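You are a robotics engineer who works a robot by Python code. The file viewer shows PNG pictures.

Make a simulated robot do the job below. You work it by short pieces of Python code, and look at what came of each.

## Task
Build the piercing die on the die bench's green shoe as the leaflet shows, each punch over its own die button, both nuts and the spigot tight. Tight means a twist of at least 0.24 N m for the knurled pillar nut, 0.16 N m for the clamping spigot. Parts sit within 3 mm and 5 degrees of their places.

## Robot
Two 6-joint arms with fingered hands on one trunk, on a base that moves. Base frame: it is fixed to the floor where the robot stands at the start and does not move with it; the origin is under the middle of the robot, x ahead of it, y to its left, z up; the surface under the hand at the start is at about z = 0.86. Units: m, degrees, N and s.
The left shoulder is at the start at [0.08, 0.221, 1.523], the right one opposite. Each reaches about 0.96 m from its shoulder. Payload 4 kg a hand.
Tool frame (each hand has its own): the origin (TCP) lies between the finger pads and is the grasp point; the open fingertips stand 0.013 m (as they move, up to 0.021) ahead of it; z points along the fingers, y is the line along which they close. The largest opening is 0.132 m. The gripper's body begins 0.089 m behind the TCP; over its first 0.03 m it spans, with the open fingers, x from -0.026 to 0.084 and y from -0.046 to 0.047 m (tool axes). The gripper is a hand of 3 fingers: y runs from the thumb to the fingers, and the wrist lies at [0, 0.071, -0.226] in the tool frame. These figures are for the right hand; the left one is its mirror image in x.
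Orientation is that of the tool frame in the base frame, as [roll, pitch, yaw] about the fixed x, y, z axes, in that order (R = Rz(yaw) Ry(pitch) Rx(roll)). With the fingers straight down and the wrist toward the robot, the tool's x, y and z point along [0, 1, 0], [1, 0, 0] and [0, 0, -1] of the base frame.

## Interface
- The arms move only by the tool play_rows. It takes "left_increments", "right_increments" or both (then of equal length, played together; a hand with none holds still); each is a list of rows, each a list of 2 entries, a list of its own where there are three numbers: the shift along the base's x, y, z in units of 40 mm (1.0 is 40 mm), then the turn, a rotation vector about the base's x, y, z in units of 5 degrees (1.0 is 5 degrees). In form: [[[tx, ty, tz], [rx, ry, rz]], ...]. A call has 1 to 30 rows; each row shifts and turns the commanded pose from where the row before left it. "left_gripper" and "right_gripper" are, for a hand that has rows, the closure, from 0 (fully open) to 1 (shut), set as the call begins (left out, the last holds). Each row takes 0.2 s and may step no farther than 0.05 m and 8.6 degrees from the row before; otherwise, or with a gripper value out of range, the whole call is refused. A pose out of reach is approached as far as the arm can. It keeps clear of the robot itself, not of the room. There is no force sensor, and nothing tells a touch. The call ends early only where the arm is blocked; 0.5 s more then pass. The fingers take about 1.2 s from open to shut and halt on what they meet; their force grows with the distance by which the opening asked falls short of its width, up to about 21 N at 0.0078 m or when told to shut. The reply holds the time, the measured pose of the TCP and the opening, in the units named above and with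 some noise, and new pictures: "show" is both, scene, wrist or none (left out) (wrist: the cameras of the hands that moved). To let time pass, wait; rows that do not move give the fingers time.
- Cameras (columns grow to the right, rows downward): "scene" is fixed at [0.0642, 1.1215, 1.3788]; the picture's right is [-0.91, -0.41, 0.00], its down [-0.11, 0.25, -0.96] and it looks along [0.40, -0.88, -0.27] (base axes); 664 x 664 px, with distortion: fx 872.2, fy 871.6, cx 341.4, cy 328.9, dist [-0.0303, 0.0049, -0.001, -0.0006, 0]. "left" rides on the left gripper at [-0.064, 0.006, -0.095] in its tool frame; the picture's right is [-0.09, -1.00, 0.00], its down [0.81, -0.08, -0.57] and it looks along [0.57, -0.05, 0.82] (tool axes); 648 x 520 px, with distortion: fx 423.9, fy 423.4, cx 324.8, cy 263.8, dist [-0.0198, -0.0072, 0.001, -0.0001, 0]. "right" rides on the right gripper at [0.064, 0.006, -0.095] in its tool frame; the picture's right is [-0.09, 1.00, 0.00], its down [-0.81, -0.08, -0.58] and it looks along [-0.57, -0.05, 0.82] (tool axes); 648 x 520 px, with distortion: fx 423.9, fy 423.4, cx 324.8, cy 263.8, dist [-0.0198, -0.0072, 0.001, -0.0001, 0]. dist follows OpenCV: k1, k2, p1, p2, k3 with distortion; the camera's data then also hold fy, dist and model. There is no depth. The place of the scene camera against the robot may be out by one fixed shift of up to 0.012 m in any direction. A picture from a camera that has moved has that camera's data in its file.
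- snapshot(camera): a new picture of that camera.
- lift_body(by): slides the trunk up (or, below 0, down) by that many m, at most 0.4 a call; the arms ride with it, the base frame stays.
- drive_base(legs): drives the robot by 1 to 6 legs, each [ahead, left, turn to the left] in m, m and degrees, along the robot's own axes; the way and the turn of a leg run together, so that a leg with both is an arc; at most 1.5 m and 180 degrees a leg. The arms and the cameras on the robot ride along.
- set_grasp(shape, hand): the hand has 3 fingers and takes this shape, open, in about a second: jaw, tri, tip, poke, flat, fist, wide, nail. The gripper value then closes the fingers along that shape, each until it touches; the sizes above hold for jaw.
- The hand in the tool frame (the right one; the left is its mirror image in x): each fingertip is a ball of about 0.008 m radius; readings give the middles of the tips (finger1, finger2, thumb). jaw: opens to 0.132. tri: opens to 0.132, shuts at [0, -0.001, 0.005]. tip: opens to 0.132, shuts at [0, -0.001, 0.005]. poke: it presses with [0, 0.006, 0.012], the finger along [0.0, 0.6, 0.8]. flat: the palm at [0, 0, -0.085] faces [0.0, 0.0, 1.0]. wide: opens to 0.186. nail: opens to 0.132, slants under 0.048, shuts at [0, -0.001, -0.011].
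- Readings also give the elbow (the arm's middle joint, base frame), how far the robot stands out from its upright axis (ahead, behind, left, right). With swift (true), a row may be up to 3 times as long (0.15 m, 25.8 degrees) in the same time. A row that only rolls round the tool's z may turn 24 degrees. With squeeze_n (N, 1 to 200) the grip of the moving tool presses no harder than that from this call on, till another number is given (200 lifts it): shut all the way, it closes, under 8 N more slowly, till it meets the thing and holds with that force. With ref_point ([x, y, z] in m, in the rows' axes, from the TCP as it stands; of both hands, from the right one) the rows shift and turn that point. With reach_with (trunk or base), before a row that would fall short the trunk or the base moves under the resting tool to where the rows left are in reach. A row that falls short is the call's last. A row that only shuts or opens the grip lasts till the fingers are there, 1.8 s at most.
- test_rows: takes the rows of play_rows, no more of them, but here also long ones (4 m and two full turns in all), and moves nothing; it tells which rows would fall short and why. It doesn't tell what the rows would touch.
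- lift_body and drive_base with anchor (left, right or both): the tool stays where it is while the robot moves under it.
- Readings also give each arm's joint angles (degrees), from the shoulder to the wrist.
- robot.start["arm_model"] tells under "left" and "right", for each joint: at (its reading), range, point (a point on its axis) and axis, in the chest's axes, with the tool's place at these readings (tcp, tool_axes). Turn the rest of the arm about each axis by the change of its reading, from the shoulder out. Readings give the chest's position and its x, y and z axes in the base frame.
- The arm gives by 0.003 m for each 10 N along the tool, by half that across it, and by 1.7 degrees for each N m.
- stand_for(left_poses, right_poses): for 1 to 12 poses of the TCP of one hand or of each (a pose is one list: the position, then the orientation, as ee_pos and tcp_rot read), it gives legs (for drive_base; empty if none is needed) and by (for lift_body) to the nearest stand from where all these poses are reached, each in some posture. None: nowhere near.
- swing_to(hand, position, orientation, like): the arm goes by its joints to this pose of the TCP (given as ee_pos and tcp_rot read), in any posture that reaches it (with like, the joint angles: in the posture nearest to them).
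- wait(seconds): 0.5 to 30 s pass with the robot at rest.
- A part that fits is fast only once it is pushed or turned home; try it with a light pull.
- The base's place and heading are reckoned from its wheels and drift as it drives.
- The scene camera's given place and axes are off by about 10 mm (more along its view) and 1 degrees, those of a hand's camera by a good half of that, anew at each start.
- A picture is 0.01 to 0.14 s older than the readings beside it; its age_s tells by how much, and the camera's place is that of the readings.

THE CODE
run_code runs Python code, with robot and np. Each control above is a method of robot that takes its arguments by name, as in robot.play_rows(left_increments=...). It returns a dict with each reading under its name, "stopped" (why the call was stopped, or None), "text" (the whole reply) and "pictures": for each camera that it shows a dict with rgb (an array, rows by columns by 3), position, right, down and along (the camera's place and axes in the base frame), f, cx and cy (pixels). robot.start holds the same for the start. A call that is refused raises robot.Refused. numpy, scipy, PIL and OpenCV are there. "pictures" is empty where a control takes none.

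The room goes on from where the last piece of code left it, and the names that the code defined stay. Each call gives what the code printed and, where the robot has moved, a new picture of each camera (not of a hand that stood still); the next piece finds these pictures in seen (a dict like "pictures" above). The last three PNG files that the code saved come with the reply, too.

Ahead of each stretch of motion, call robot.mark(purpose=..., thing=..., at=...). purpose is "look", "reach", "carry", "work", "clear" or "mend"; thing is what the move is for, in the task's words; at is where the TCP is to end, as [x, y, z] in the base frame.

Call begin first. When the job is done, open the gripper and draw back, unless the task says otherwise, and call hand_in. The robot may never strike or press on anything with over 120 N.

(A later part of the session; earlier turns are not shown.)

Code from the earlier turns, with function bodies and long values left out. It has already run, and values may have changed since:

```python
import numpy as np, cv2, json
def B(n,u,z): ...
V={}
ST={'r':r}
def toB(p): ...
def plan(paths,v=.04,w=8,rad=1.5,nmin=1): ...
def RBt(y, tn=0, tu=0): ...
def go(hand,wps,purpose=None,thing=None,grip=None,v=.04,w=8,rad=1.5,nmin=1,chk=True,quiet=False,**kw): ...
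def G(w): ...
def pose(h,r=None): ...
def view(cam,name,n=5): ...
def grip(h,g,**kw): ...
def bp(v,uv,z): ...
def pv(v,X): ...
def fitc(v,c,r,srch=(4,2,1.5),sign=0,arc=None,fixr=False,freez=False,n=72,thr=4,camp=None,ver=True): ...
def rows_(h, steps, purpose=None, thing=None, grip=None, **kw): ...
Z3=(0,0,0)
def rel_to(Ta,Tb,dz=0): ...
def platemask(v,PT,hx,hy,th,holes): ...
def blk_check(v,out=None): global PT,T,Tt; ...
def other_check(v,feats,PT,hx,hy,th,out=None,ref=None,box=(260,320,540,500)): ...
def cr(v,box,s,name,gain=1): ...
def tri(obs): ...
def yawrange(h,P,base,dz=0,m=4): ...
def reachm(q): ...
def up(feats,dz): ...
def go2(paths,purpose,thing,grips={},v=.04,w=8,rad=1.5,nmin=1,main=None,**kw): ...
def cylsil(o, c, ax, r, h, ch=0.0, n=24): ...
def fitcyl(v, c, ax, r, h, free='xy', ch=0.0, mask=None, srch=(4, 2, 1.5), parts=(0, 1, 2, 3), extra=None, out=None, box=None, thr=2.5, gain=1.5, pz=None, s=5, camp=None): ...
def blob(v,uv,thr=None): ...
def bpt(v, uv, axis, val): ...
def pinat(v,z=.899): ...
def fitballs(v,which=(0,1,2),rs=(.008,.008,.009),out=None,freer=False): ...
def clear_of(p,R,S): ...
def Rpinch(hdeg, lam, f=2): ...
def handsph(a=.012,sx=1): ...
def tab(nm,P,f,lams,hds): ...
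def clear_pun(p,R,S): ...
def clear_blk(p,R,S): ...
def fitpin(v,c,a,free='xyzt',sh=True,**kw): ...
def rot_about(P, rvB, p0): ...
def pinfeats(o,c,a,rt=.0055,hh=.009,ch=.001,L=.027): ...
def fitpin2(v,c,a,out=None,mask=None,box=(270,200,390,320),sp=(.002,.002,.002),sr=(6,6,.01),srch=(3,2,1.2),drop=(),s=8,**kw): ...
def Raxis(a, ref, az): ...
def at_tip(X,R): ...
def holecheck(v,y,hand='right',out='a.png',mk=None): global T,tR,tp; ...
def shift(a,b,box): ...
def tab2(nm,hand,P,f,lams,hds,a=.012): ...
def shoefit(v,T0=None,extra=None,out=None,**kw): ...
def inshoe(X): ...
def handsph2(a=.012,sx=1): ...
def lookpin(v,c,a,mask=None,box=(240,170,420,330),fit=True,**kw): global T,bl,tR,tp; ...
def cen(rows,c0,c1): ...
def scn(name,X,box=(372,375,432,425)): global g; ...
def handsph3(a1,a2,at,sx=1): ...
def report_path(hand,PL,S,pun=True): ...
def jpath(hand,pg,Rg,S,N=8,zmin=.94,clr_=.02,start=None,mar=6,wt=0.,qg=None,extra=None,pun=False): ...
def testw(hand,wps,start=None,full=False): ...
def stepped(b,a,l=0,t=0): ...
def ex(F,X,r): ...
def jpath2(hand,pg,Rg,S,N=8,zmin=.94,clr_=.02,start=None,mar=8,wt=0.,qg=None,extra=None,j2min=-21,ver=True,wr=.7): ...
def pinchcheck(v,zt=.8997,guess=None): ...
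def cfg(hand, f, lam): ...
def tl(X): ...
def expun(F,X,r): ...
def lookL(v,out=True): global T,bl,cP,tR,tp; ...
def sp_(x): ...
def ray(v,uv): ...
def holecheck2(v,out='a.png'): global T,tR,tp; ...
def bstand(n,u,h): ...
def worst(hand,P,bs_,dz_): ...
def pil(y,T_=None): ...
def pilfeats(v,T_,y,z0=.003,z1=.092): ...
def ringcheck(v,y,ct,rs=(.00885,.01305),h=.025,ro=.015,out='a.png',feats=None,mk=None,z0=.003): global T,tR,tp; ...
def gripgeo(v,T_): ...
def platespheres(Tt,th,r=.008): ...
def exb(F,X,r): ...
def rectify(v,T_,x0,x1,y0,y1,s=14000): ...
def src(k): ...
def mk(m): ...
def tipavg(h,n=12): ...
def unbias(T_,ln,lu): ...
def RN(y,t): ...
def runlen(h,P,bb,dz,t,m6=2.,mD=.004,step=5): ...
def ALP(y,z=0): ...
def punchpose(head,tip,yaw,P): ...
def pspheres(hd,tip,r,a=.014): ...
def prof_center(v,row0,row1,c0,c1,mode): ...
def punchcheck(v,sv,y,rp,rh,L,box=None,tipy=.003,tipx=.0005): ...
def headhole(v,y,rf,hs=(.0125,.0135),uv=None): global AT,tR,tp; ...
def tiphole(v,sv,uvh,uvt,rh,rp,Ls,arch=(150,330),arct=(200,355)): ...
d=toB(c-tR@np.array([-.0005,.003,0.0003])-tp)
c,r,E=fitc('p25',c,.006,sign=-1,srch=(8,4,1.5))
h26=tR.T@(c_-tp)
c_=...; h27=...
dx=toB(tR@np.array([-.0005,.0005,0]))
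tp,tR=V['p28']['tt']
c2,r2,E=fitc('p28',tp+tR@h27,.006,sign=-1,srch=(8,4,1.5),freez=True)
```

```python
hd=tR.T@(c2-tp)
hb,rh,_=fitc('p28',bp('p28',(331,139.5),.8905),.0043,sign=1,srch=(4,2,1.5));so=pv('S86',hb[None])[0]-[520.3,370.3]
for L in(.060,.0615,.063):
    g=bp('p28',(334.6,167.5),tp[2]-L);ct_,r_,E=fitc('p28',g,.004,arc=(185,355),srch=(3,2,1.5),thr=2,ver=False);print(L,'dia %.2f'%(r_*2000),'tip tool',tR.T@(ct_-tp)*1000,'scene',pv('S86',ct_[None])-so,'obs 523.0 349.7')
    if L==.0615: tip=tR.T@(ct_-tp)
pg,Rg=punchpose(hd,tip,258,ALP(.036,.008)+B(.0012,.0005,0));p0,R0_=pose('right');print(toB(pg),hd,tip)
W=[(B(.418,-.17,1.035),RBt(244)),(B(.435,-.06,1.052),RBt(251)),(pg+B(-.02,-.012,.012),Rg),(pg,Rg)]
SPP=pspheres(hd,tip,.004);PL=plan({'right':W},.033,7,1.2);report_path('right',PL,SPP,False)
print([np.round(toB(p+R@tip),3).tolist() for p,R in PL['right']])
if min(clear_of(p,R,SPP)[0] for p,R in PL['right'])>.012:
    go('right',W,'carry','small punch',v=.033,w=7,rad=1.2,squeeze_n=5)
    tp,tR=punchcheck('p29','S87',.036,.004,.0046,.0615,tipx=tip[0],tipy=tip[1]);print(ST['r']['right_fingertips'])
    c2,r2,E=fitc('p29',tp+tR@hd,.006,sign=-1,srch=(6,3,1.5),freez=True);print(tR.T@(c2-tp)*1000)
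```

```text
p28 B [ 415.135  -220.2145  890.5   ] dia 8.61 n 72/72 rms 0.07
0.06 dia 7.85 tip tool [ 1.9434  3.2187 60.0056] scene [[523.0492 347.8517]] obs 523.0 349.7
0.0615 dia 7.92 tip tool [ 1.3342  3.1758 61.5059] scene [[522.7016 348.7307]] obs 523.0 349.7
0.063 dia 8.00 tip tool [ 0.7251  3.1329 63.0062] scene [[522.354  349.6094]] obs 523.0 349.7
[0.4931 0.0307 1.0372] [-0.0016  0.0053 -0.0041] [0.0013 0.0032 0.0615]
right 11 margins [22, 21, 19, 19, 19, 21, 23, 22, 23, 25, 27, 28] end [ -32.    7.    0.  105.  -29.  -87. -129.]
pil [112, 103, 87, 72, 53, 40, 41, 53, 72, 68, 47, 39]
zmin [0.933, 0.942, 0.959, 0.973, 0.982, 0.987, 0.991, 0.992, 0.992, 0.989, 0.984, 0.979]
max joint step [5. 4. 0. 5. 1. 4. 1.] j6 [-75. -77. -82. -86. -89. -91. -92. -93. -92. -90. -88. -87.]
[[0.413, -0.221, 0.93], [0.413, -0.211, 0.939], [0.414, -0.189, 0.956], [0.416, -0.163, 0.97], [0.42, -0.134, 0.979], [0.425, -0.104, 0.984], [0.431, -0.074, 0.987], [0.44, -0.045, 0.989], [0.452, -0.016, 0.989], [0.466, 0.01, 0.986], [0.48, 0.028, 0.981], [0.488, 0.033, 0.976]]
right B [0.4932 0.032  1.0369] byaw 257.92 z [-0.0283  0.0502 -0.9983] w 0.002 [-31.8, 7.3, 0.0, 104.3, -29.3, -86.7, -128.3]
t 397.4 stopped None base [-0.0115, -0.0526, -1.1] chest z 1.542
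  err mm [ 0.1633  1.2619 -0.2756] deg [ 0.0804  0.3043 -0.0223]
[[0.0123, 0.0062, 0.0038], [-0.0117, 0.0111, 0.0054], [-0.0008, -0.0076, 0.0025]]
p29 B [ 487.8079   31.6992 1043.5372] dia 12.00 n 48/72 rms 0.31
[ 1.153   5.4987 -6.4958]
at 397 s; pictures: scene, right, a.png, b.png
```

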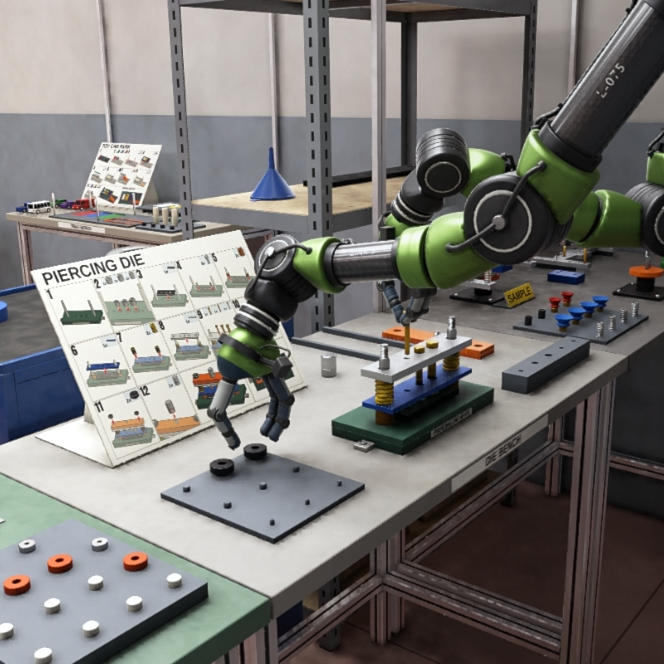

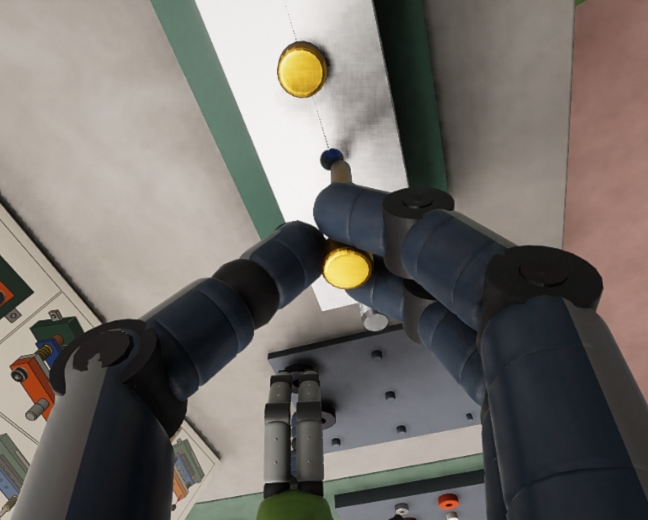

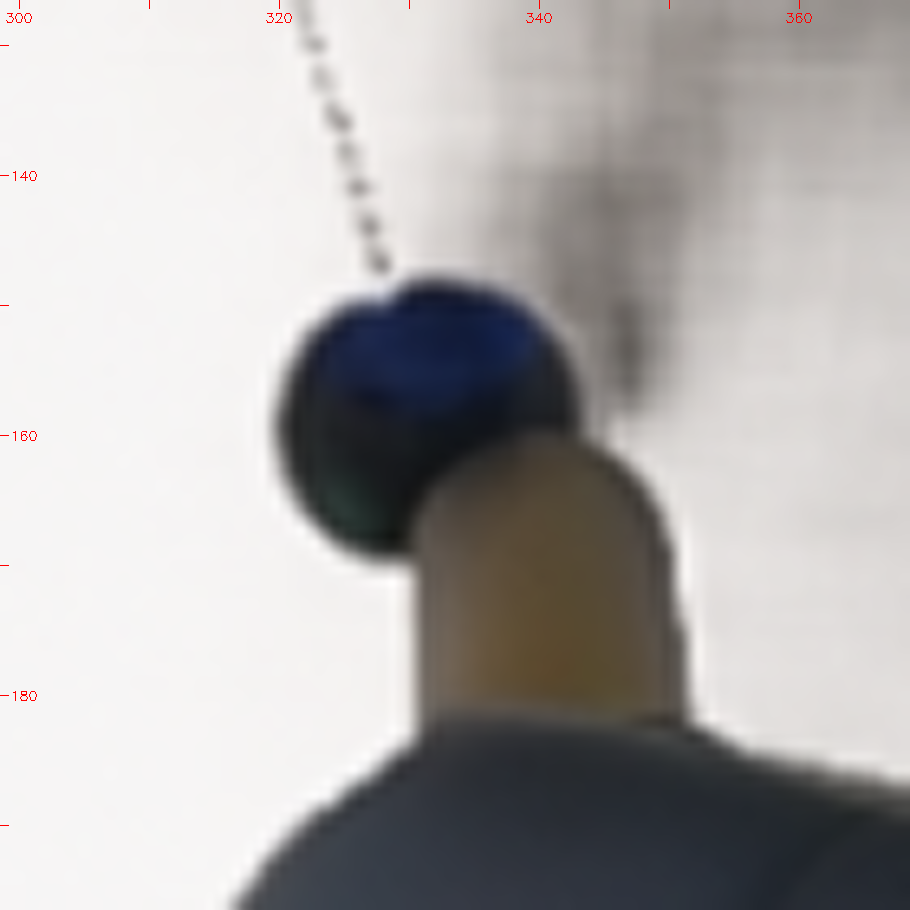

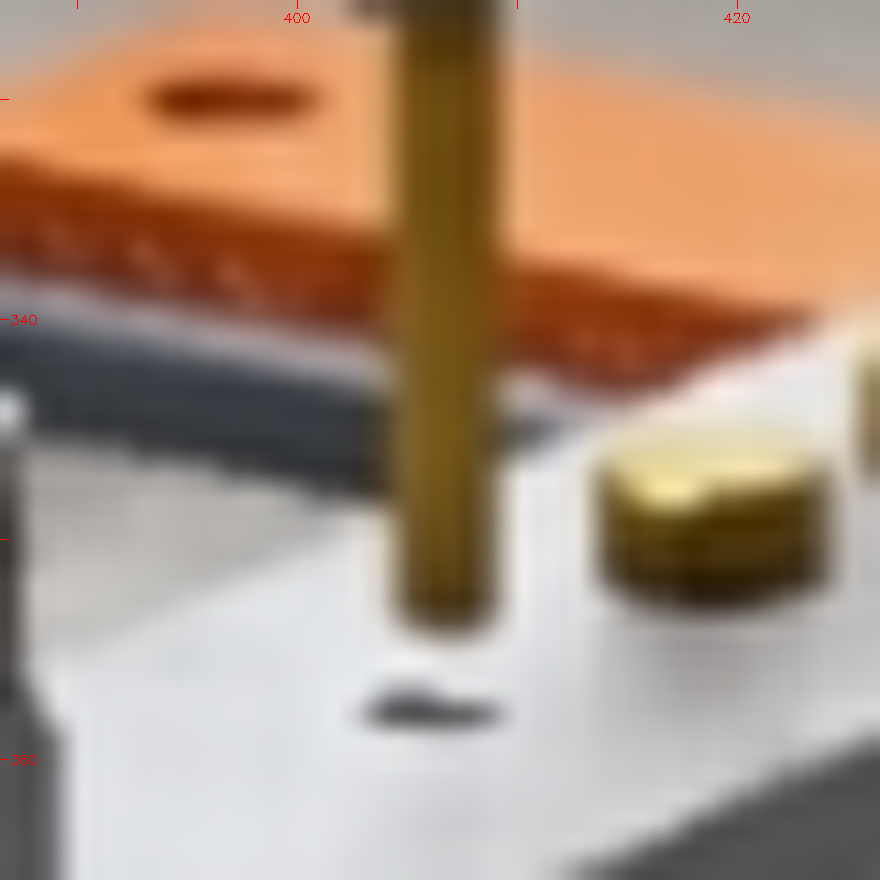

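```python
ho,o_=tiphole('p29','S87',(331.4,159),(340,169.3),.0046,.004,(.061,.062,.063),arch=(100,350))
print(prof_center('S87',356,360,401,411,'dark'));print(np.round(V['S87']['rgb'][351:354,402:412].mean((0,2))),np.round(V['S87']['rgb'][351:358,406:408].mean((1,2))))
cr('p29',(300,220,400,310),9,'a.png',1.2)
```

```text
p29 B [488.8234  34.1232 967.8   ] dia 9.52 n 48/72 rms 0.12
0.061 dia 7.80 tip tool [ 0.53  5.23 61.14] tip-hole [-2.54  1.53  8.23] scene d [[ 0.91 -4.64]]
0.062 dia 7.85 tip tool [ 0.11  5.22 62.16] tip-hole [-2.47  1.98  7.23] scene d [[ 0.71 -3.94]]
0.063 dia 7.90 tip tool [-0.31  5.2  63.17] tip-hole [-2.39  2.44  6.24] scene d [[ 0.5  -3.25]]
(np.float64(406.1126982495804), np.float64(357.91275305723974))
[225. 225. 188.  97.  62.  58.  63. 129. 224. 228.] [ 64.  58.  57. 105. 202. 227. 182.]
at 397 s; pictures: a.png
```

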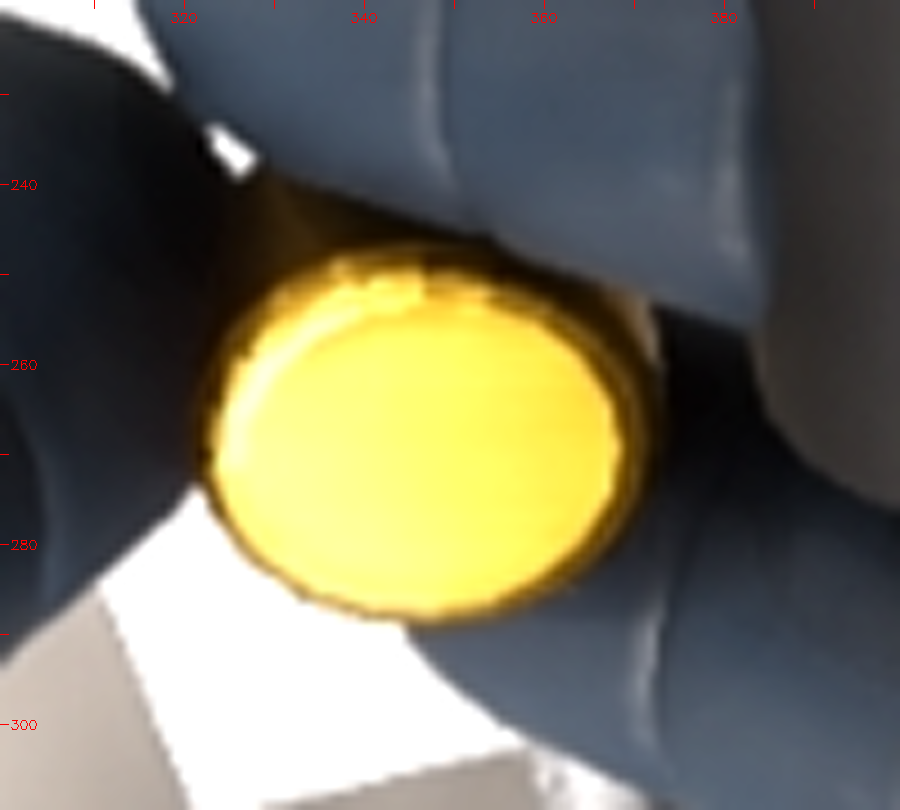

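```python
rv=np.array([-1.2,-1.7,0]);p0=tp;Pt=tp+tR@np.array([.0002,.0052,.0618]);d=rot_about(Pt,rv,p0)+[.0025,-.0019,-.004];print(d)
rows_('right',[(d*[.65,.65,.4],rv*.65),(d*[.35,.35,.4],rv*.35),(d*[0,0,.2],Z3)],'carry','small punch')
tp,tR=punchcheck('p30','S88',.036,.004,.0046,.0618,tipx=.0002,tipy=.0052)
```

```text
[ 0.0007 -0.0006 -0.0038]
cmd [ 0.6712 -0.6091 -3.7532] moved [-0.1242 -1.2588 -5.2   ] now [ 493.5303   30.3963 1033.3   ] w 0.002 t 398.3 None
at 398 s; pictures: scene, right, a.png, b.png
```

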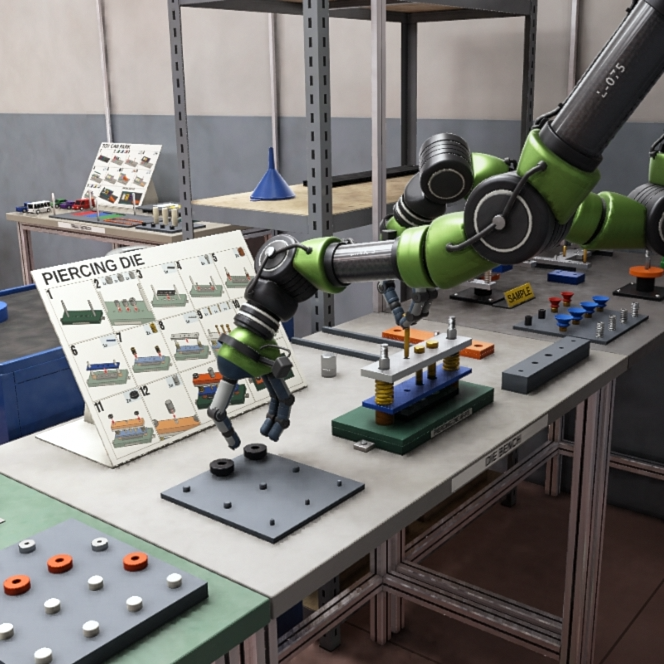

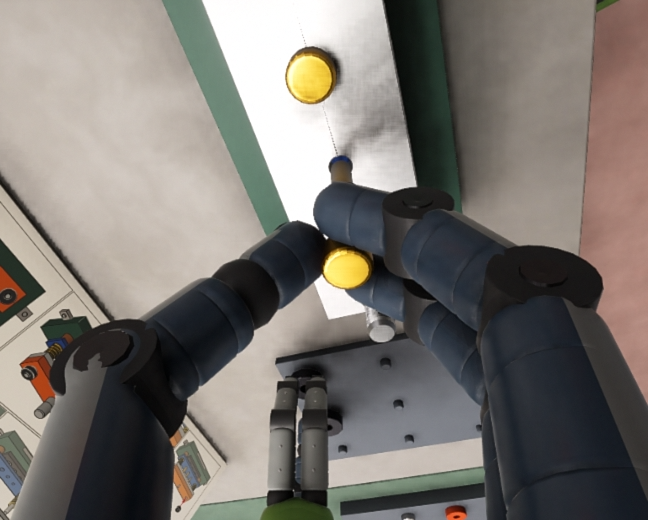

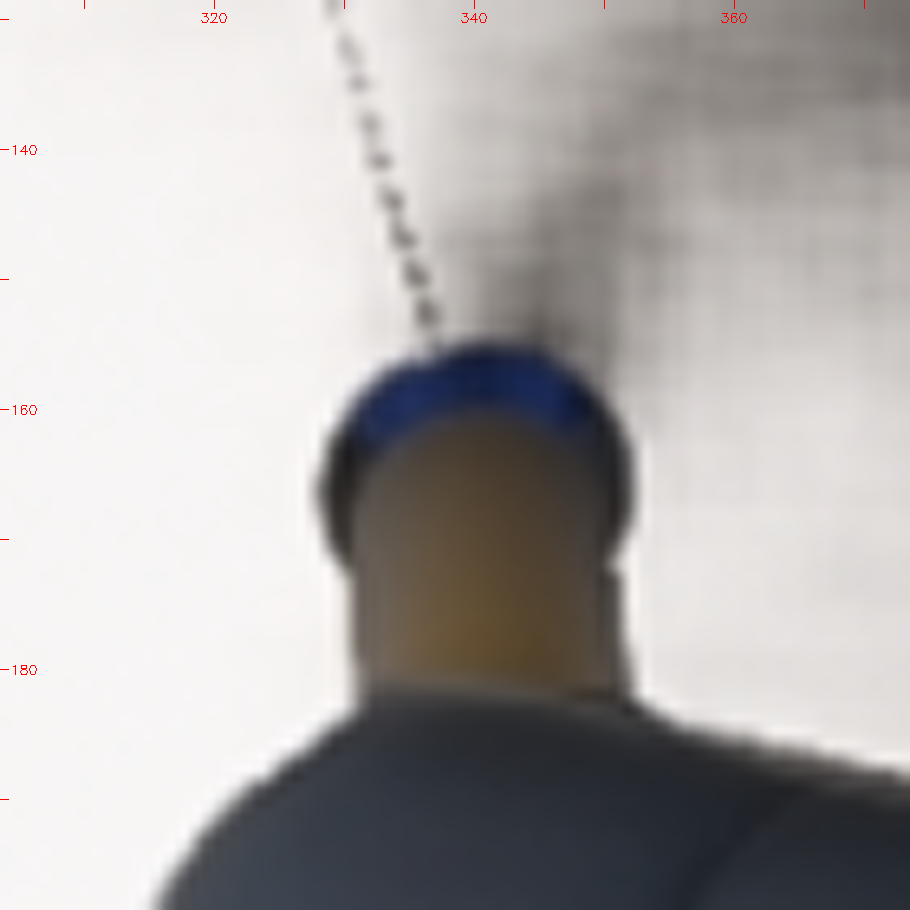

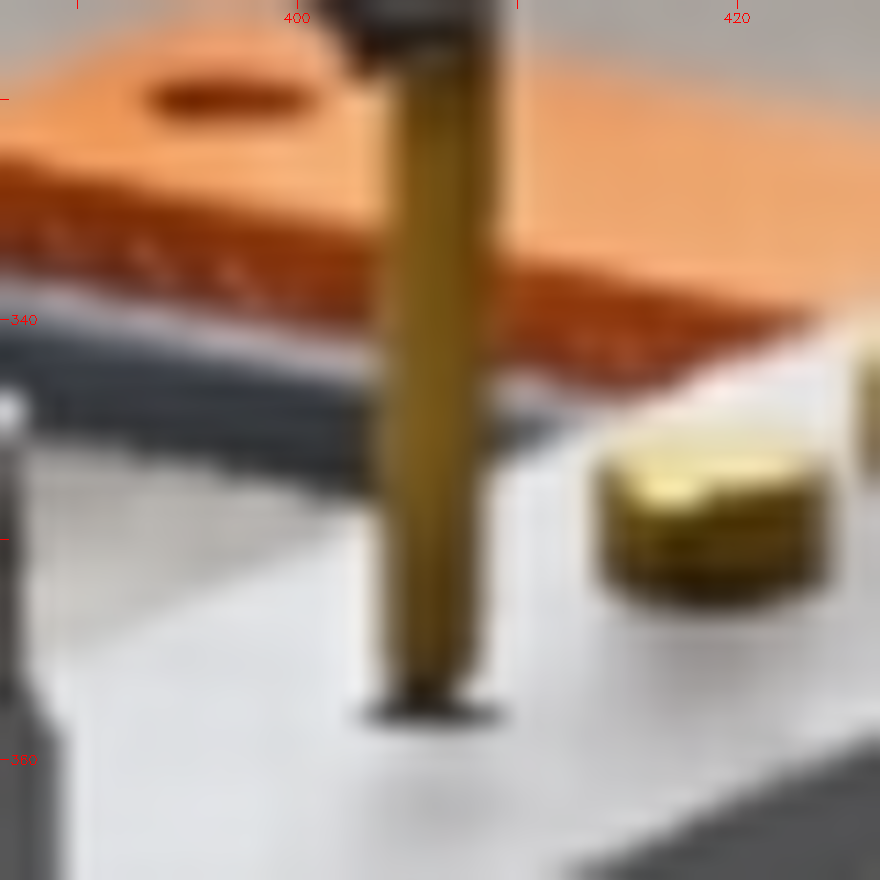

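```python
rows_('right',[((0,0,-z),Z3) for z in(.0015,.002,.002,.003,.0035)],'carry','small punch')
view('right','p31',4);tp,tR=V['p31']['tt'];print(toB(tp))
cr('p31',(290,140,400,300),6,'a.png',1.0)
view('scene','S89',8);cr('S89',(380,305,450,400),11,'b.png',1.1)
```

```text
cmd [  0.   0. -12.] moved [  0.6516  -0.1596 -11.6   ] now [ 494.1819   30.2366 1021.7   ] w 0.002 t 399.8 None
[0.4937 0.0305 1.0217]
at 400 s; pictures: scene, right, a.png, b.png
```

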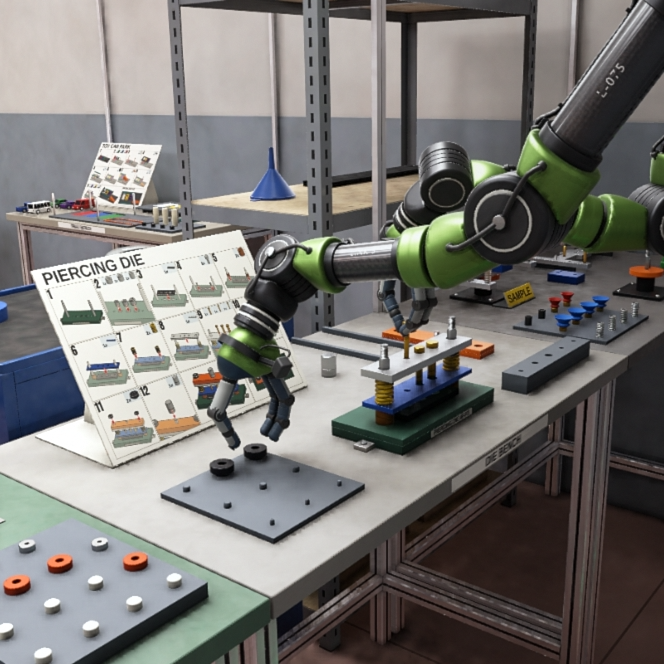

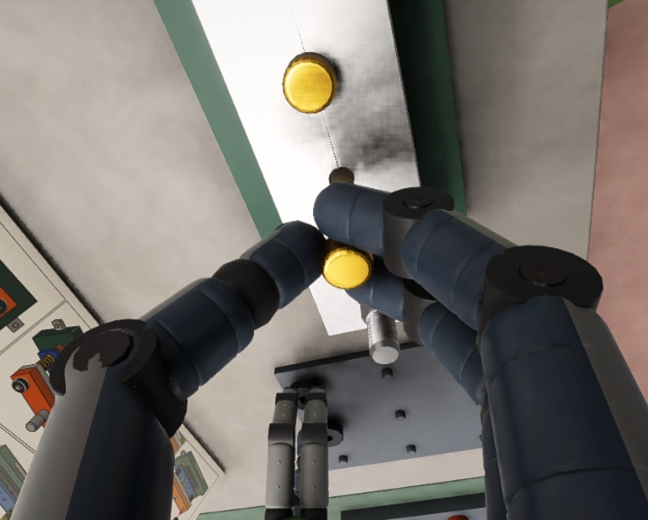

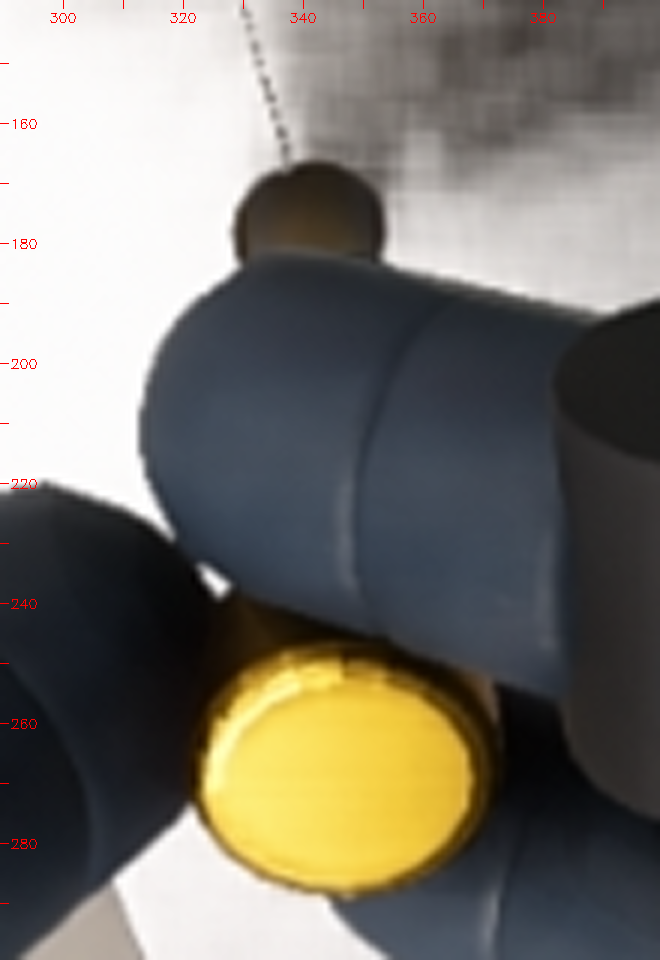

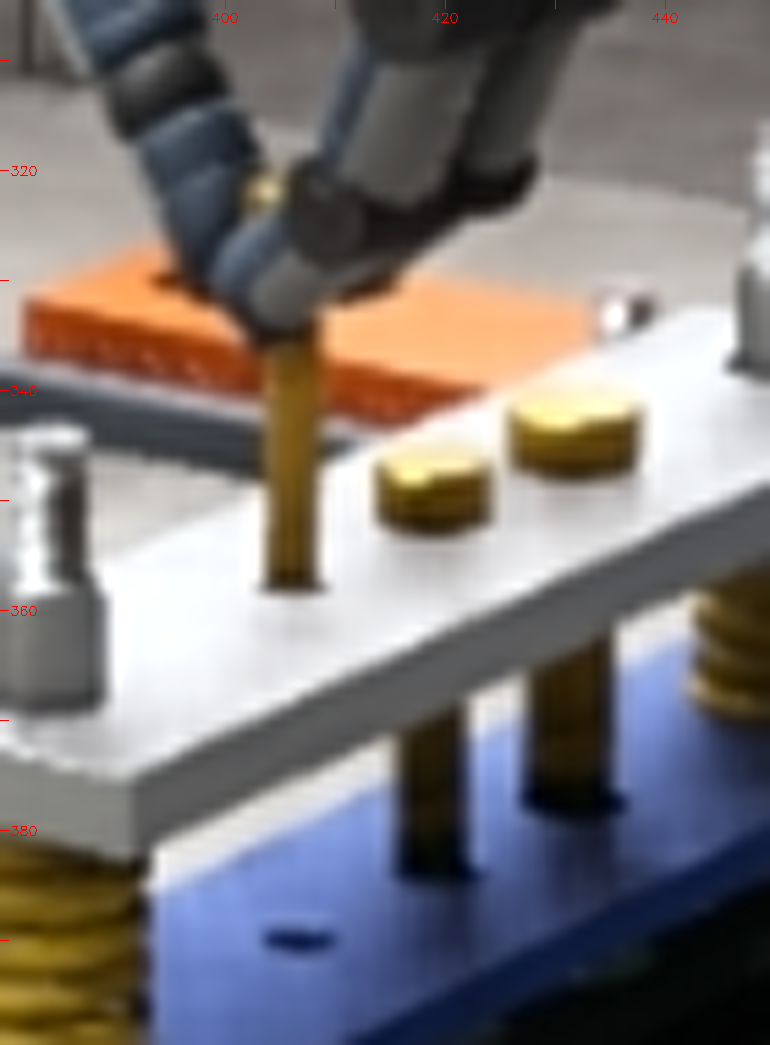

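```python
rv=np.array([-.6,.8,0])*1.4;zs=np.array((.004,.007,.009,.009,.005,.0022));w=zs/zs.sum()
rows_('right',[((.0005*k,.0004*k,-z),rv*k) for z,k in zip(zs,w)],'carry','small punch')
view('right','p32',4);tp,tR=V['p32']['tt'];print(toB(tp),ST['r']['right_fingertips'])
hole=headhole('p32',.036,.006,hs=(.019,.020,.021),uv=(346,269))
view('scene','S90',10);cr('S90',(378,330,448,400),14,'b.png',1.2)
```

```text
cmd [  0.5   0.4 -36.2] moved [ -0.594   -0.5451 -35.7   ] now [493.5879  29.6915 986.    ] w 0.0021 t 401.4 None
[0.4944 0.0316 0.9854] [[0.0123, 0.0062, 0.0038], [-0.0117, 0.0111, 0.0054], [-0.0008, -0.0076, 0.0025]]
hole tool [-2.1548  5.5112 18.3006] [0.4893 0.0352 0.9672] tool z [-0.0086  0.0176 -0.9998] byaw 257.76588011999
0.019 dia 12.55 head-hole B [ 1.1393  0.9024 19.    ] tool [-3.5706  4.8185 -0.6896]
0.02 dia 12.42 head-hole B [ 0.9616  0.1796 20.    ] tool [-2.8421  4.8513 -1.7007]
0.021 dia 12.28 head-hole B [ 0.7853 -0.5478 21.    ] tool [-2.1093  4.8816 -2.7118]
at 401 s; pictures: scene, right, b.png
```

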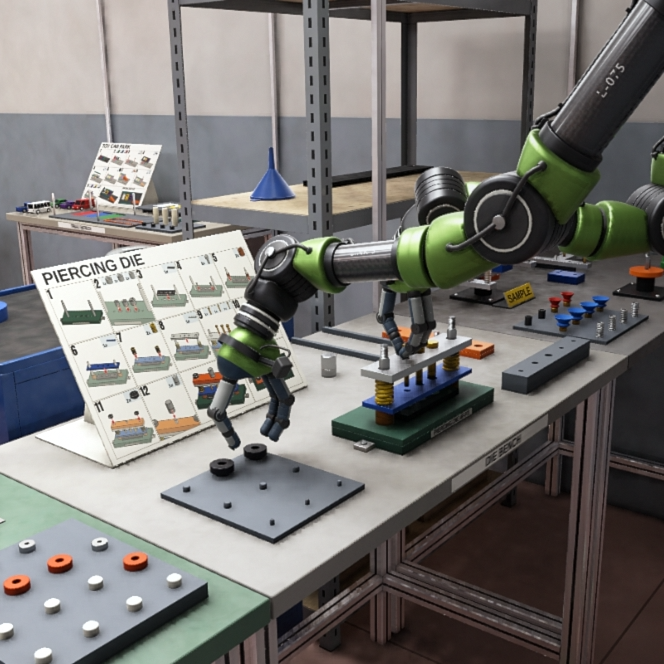

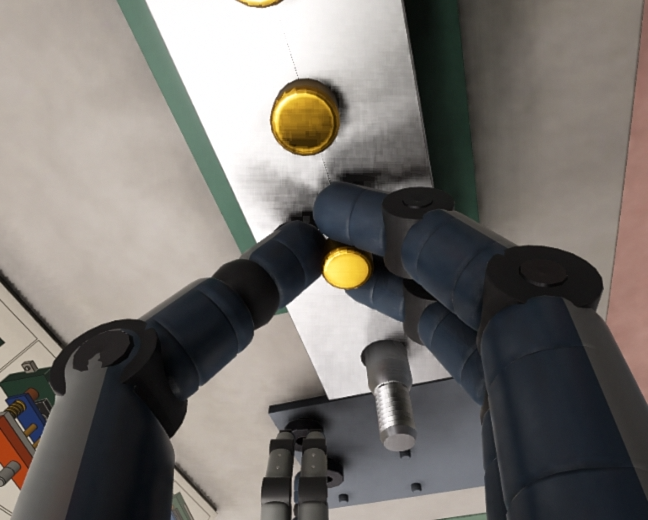

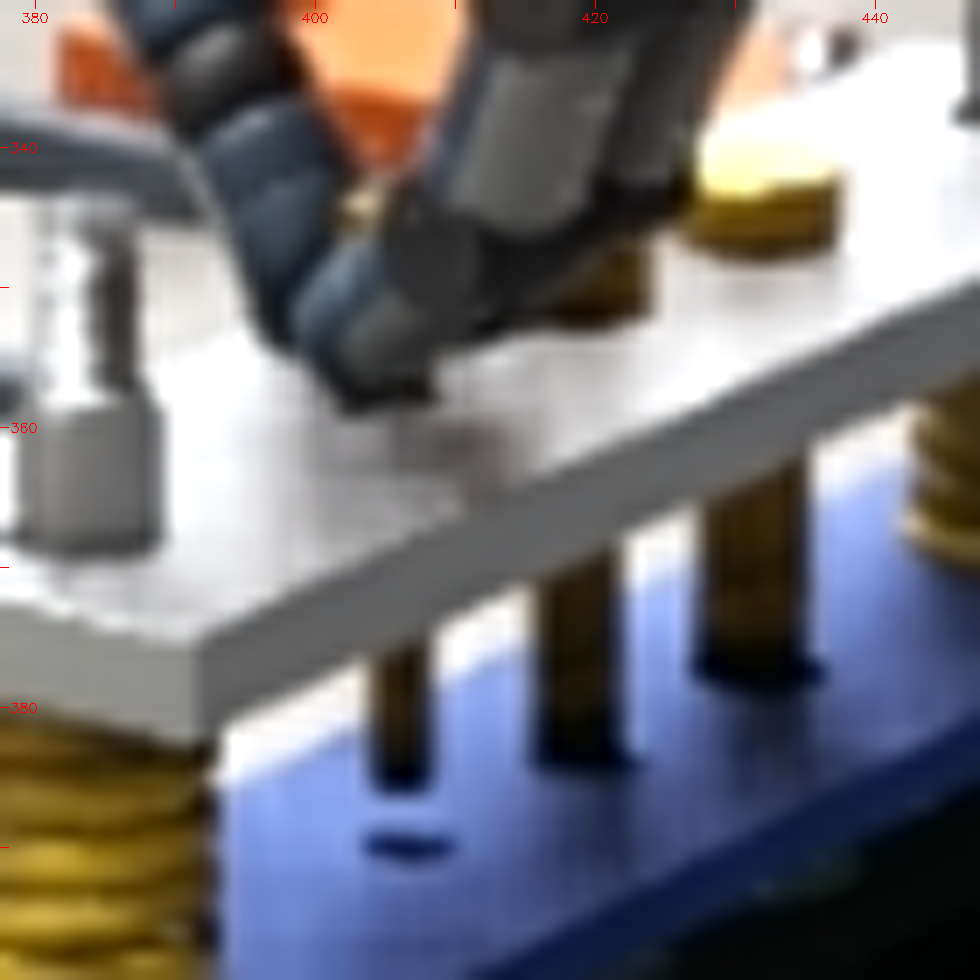

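```python
robot.mark(purpose='clear',thing='small punch',at=[float(x) for x in pose('right')[0]])
rows_('right',[((0,0,-.0012),Z3),(Z3,Z3),(Z3,Z3)],grip=G(.0135))
view('right','p33',4);print(ST['r']['right_fingertips'])
hole=headhole('p33',.036,.006,hs=(.010,.013))
view('scene','S91',10);cr('S91',(378,330,448,400),14,'b.png',1.2);cr('p33',(290,190,400,300),8,'a.png',1.0)
```

```text
cmd [ 0.   0.  -1.2] moved [ 0.2836 -0.3458 -1.    ] now [493.8715  29.3458 985.    ] w 0.015 t 402.6 None
[[0.012, 0.0158, 0.0052], [-0.0118, 0.015, 0.005], [-0.0002, -0.0159, 0.0032]]
hole tool [-2.0356  5.1135 17.0778] [0.4888 0.0333 0.9677] tool z [-0.0156  0.0112 -0.9998] byaw 257.9123857134456
0.01 dia 13.21 head-hole B [ 3.0455  1.3134 10.    ] tool [-4.0344  2.5863  7.047 ]
0.013 dia 12.60 head-hole B [ 2.7883 -0.5603 13.    ] tool [-2.1715  2.4983  4.0306]
at 403 s; pictures: scene, right, b.png, a.png
```

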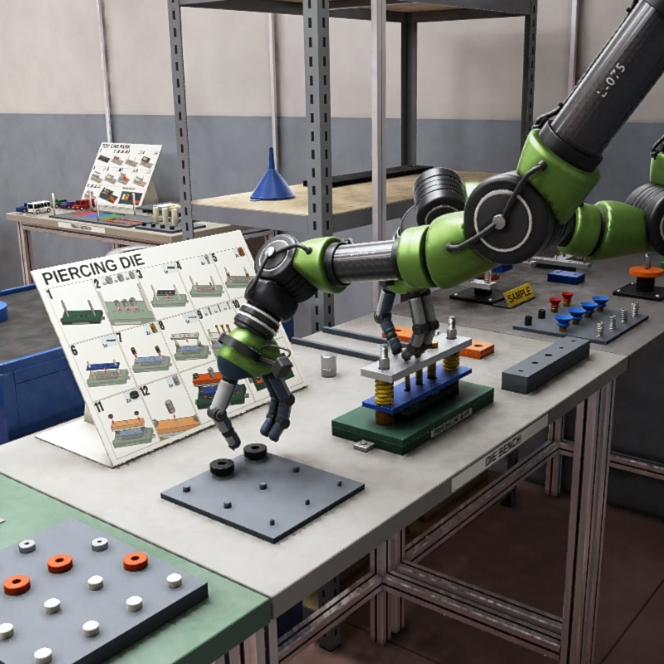

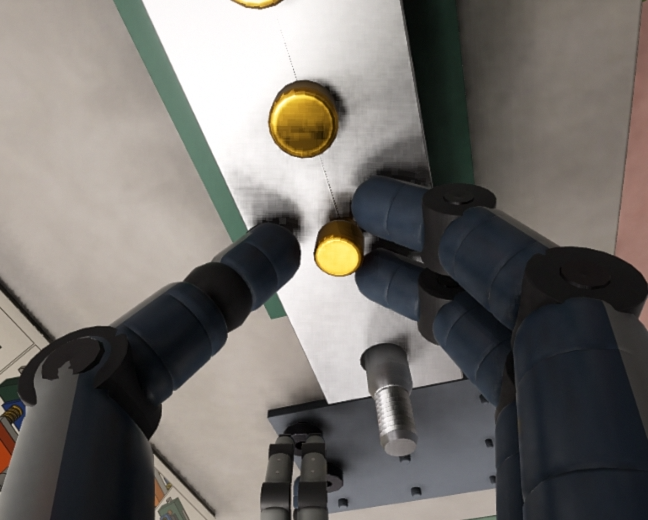

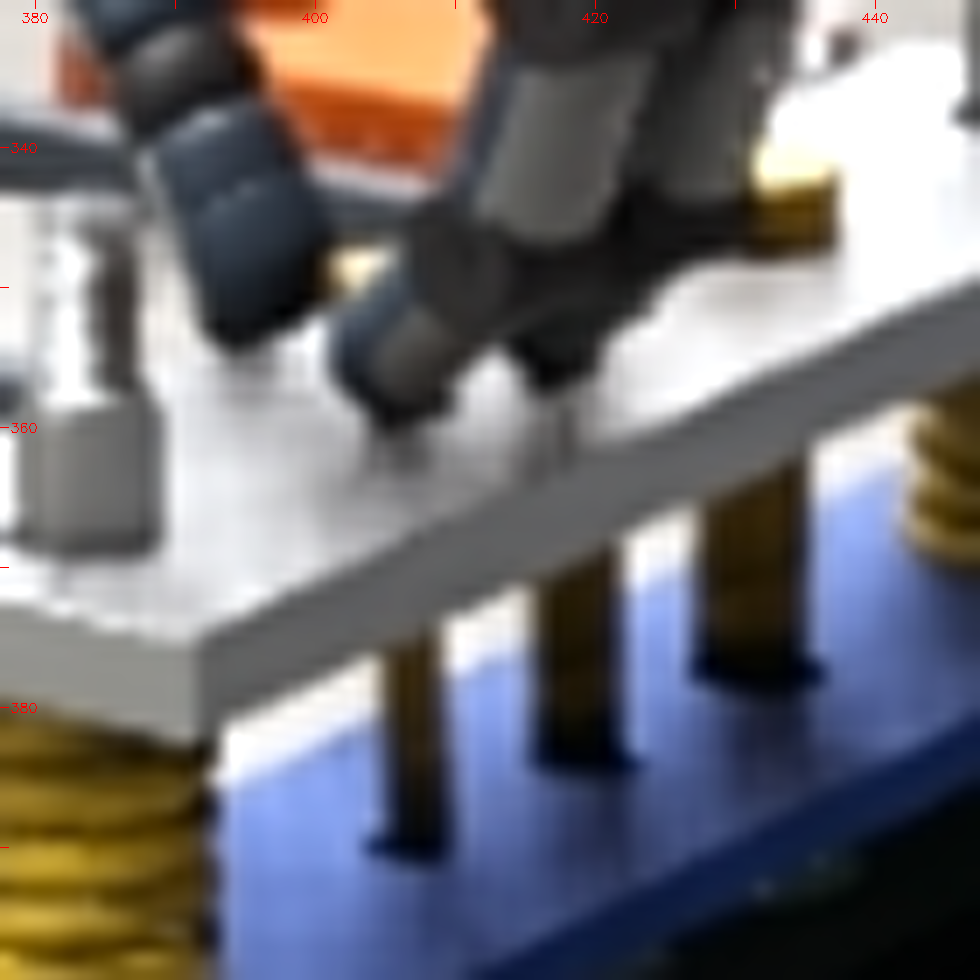

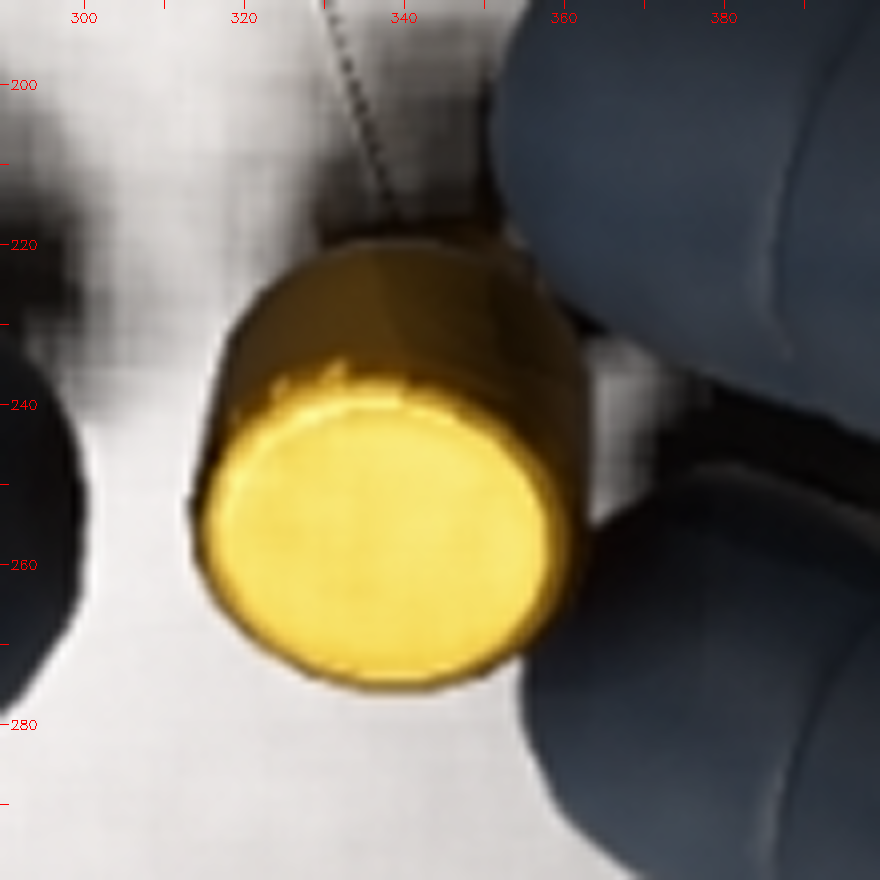

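```python
ey=toB(tR[:,1]);ey[2]=0;ex=toB(tR[:,0]);ex[2]=0
rows_('right',[(ey*.002-ex*.0005+[0,0,-.0008],Z3),(ey*.0012,Z3),(ey*.0009,Z3),(ey*.0008,Z3),(Z3,Z3),(Z3,Z3)],'mend','small punch')
view('right','p34',4);print(ST['r']['right_fingertips'])
hole=headhole('p34',.036,.006,hs=(.010,.013))
view('scene','S92',10);cr('S92',(378,330,448,400),14,'b.png',1.2);cr('p34',(280,190,390,300),8,'a.png',1.0)
```

```text
cmd [-4.6861  1.5142 -0.8   ] moved [-2.4067  2.0169 -1.    ] now [491.4649  31.3627 984.    ] w 0.0133 t 404.4 None
[[0.0123, 0.0152, 0.0047], [-0.0118, 0.015, 0.005], [-0.0001, -0.0143, 0.0038]]
hole tool [-1.7188  2.9245 17.3285] [0.4897 0.0334 0.9678] tool z [-0.0093  0.0091 -0.9999] byaw 257.86247842406584
0.01 dia 14.21 head-hole B [ 2.3736  1.6083 10.    ] tool [-3.8597  1.0521  7.3219]
0.013 dia 13.76 head-hole B [ 1.7879 -0.3299 13.    ] tool [-1.8627  1.2504  4.3099]
at 404 s; pictures: scene, b.png, a.png
```

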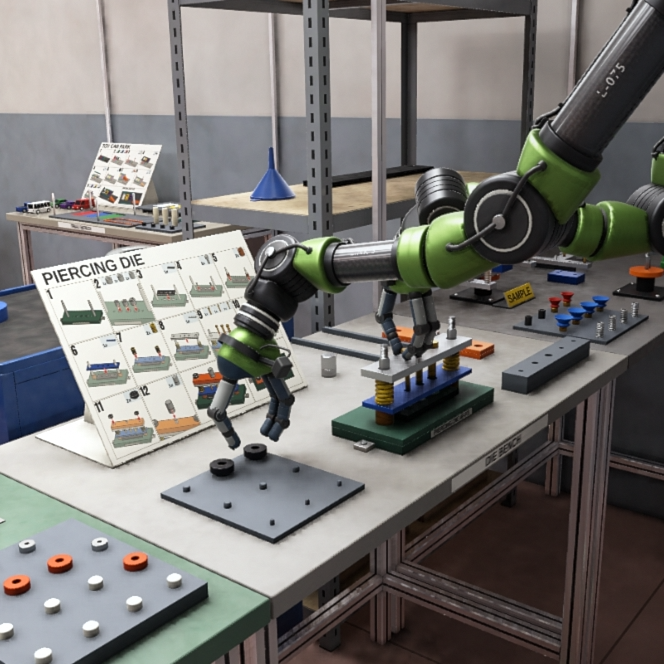

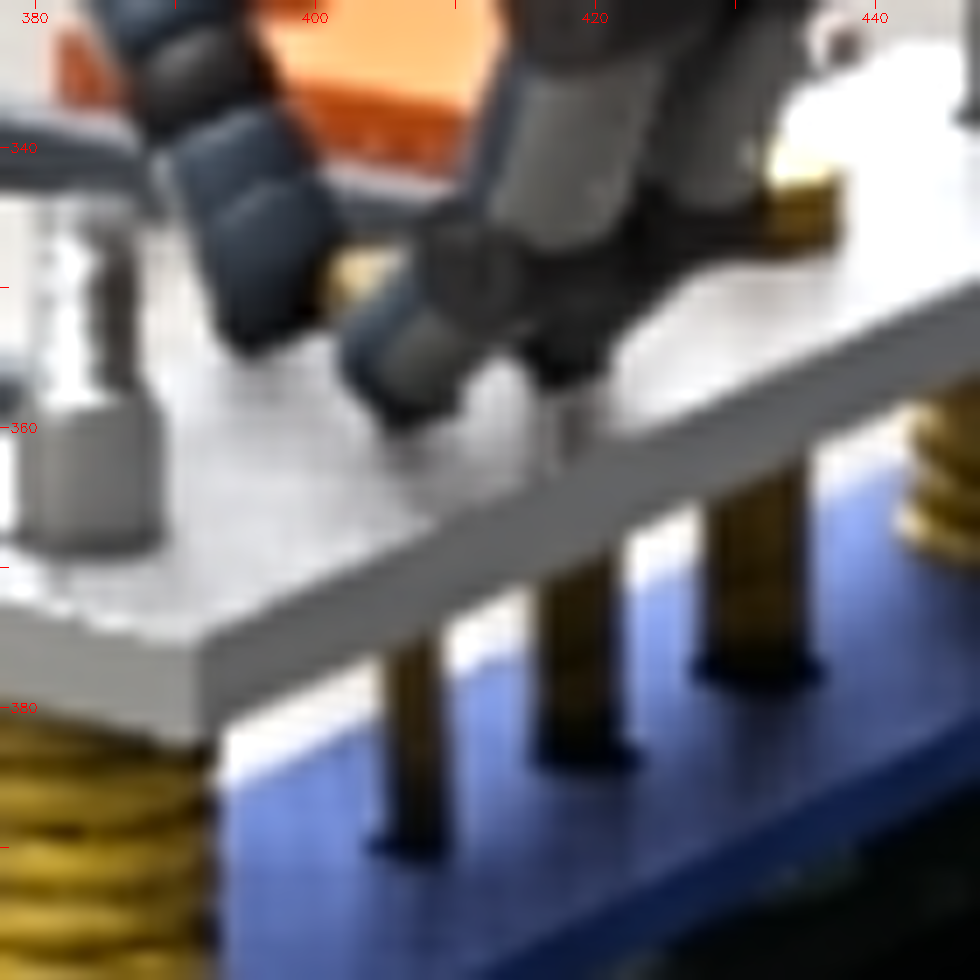

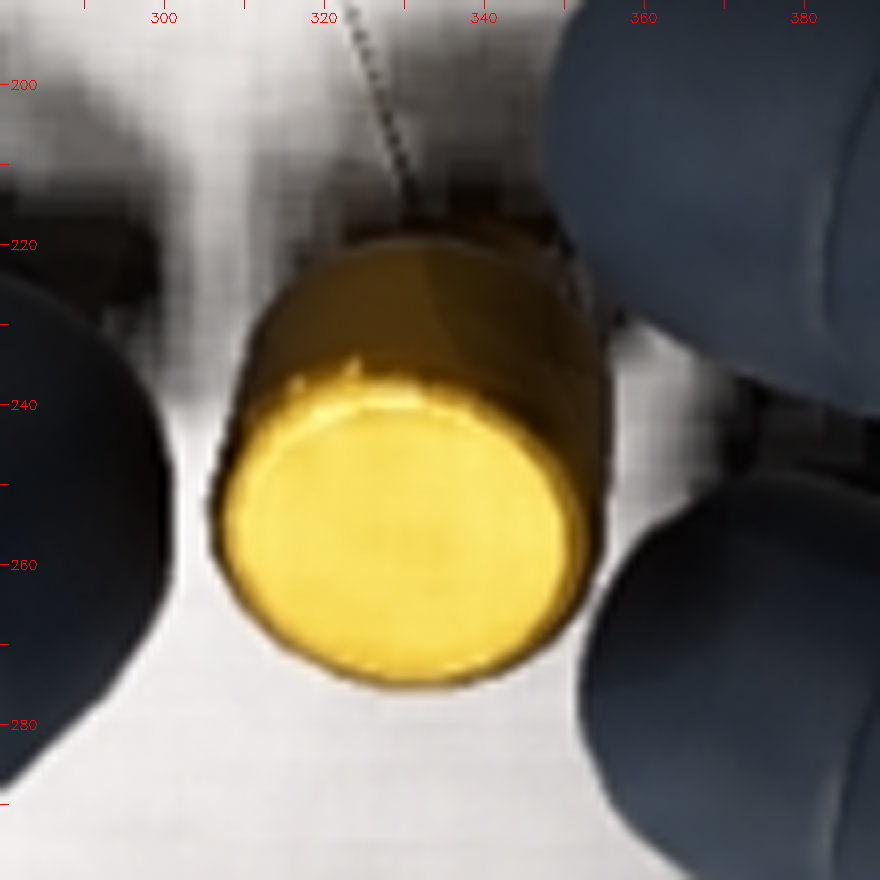

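```python
rows_('right',[(ey*.0013+[0,0,-.0005],Z3),(ey*.001,Z3),(ey*.0009,Z3),(ey*.0008,Z3),(Z3,Z3),(Z3,Z3)],'mend','small punch')
view('right','p35',4);print(ST['r']['right_fingertips'])
hole=headhole('p35',.036,.006,hs=(.010,.013))
view('scene','S93',10);cr('S93',(378,330,448,400),14,'b.png',1.2);cr('p35',(280,190,390,300),8,'a.png',1.0)
```

```text
cmd [-3.9108  0.837  -0.5   ] moved [-4.3083  0.4569  0.7   ] now [487.1566  31.8195 984.7   ] w 0.0151 t 405.7 None
[[0.0123, 0.0152, 0.0047], [-0.0118, 0.015, 0.005], [0.0006, -0.0159, 0.0036]]
hole tool [-1.5308 -1.0968 16.6603] [0.4881 0.0345 0.9673] tool z [-0.0106  0.0101 -0.9999] byaw 257.88757143847334
0.01 dia 12.78 head-hole B [-0.6323 -0.5357 10.    ] tool [-0.9511 -0.4665  6.6626]
0.013 dia 12.46 head-hole B [-1.3803 -2.4629 13.    ] tool [ 1.0671 -0.102   3.6514]
at 406 s; pictures: scene, right, b.png, a.png
```

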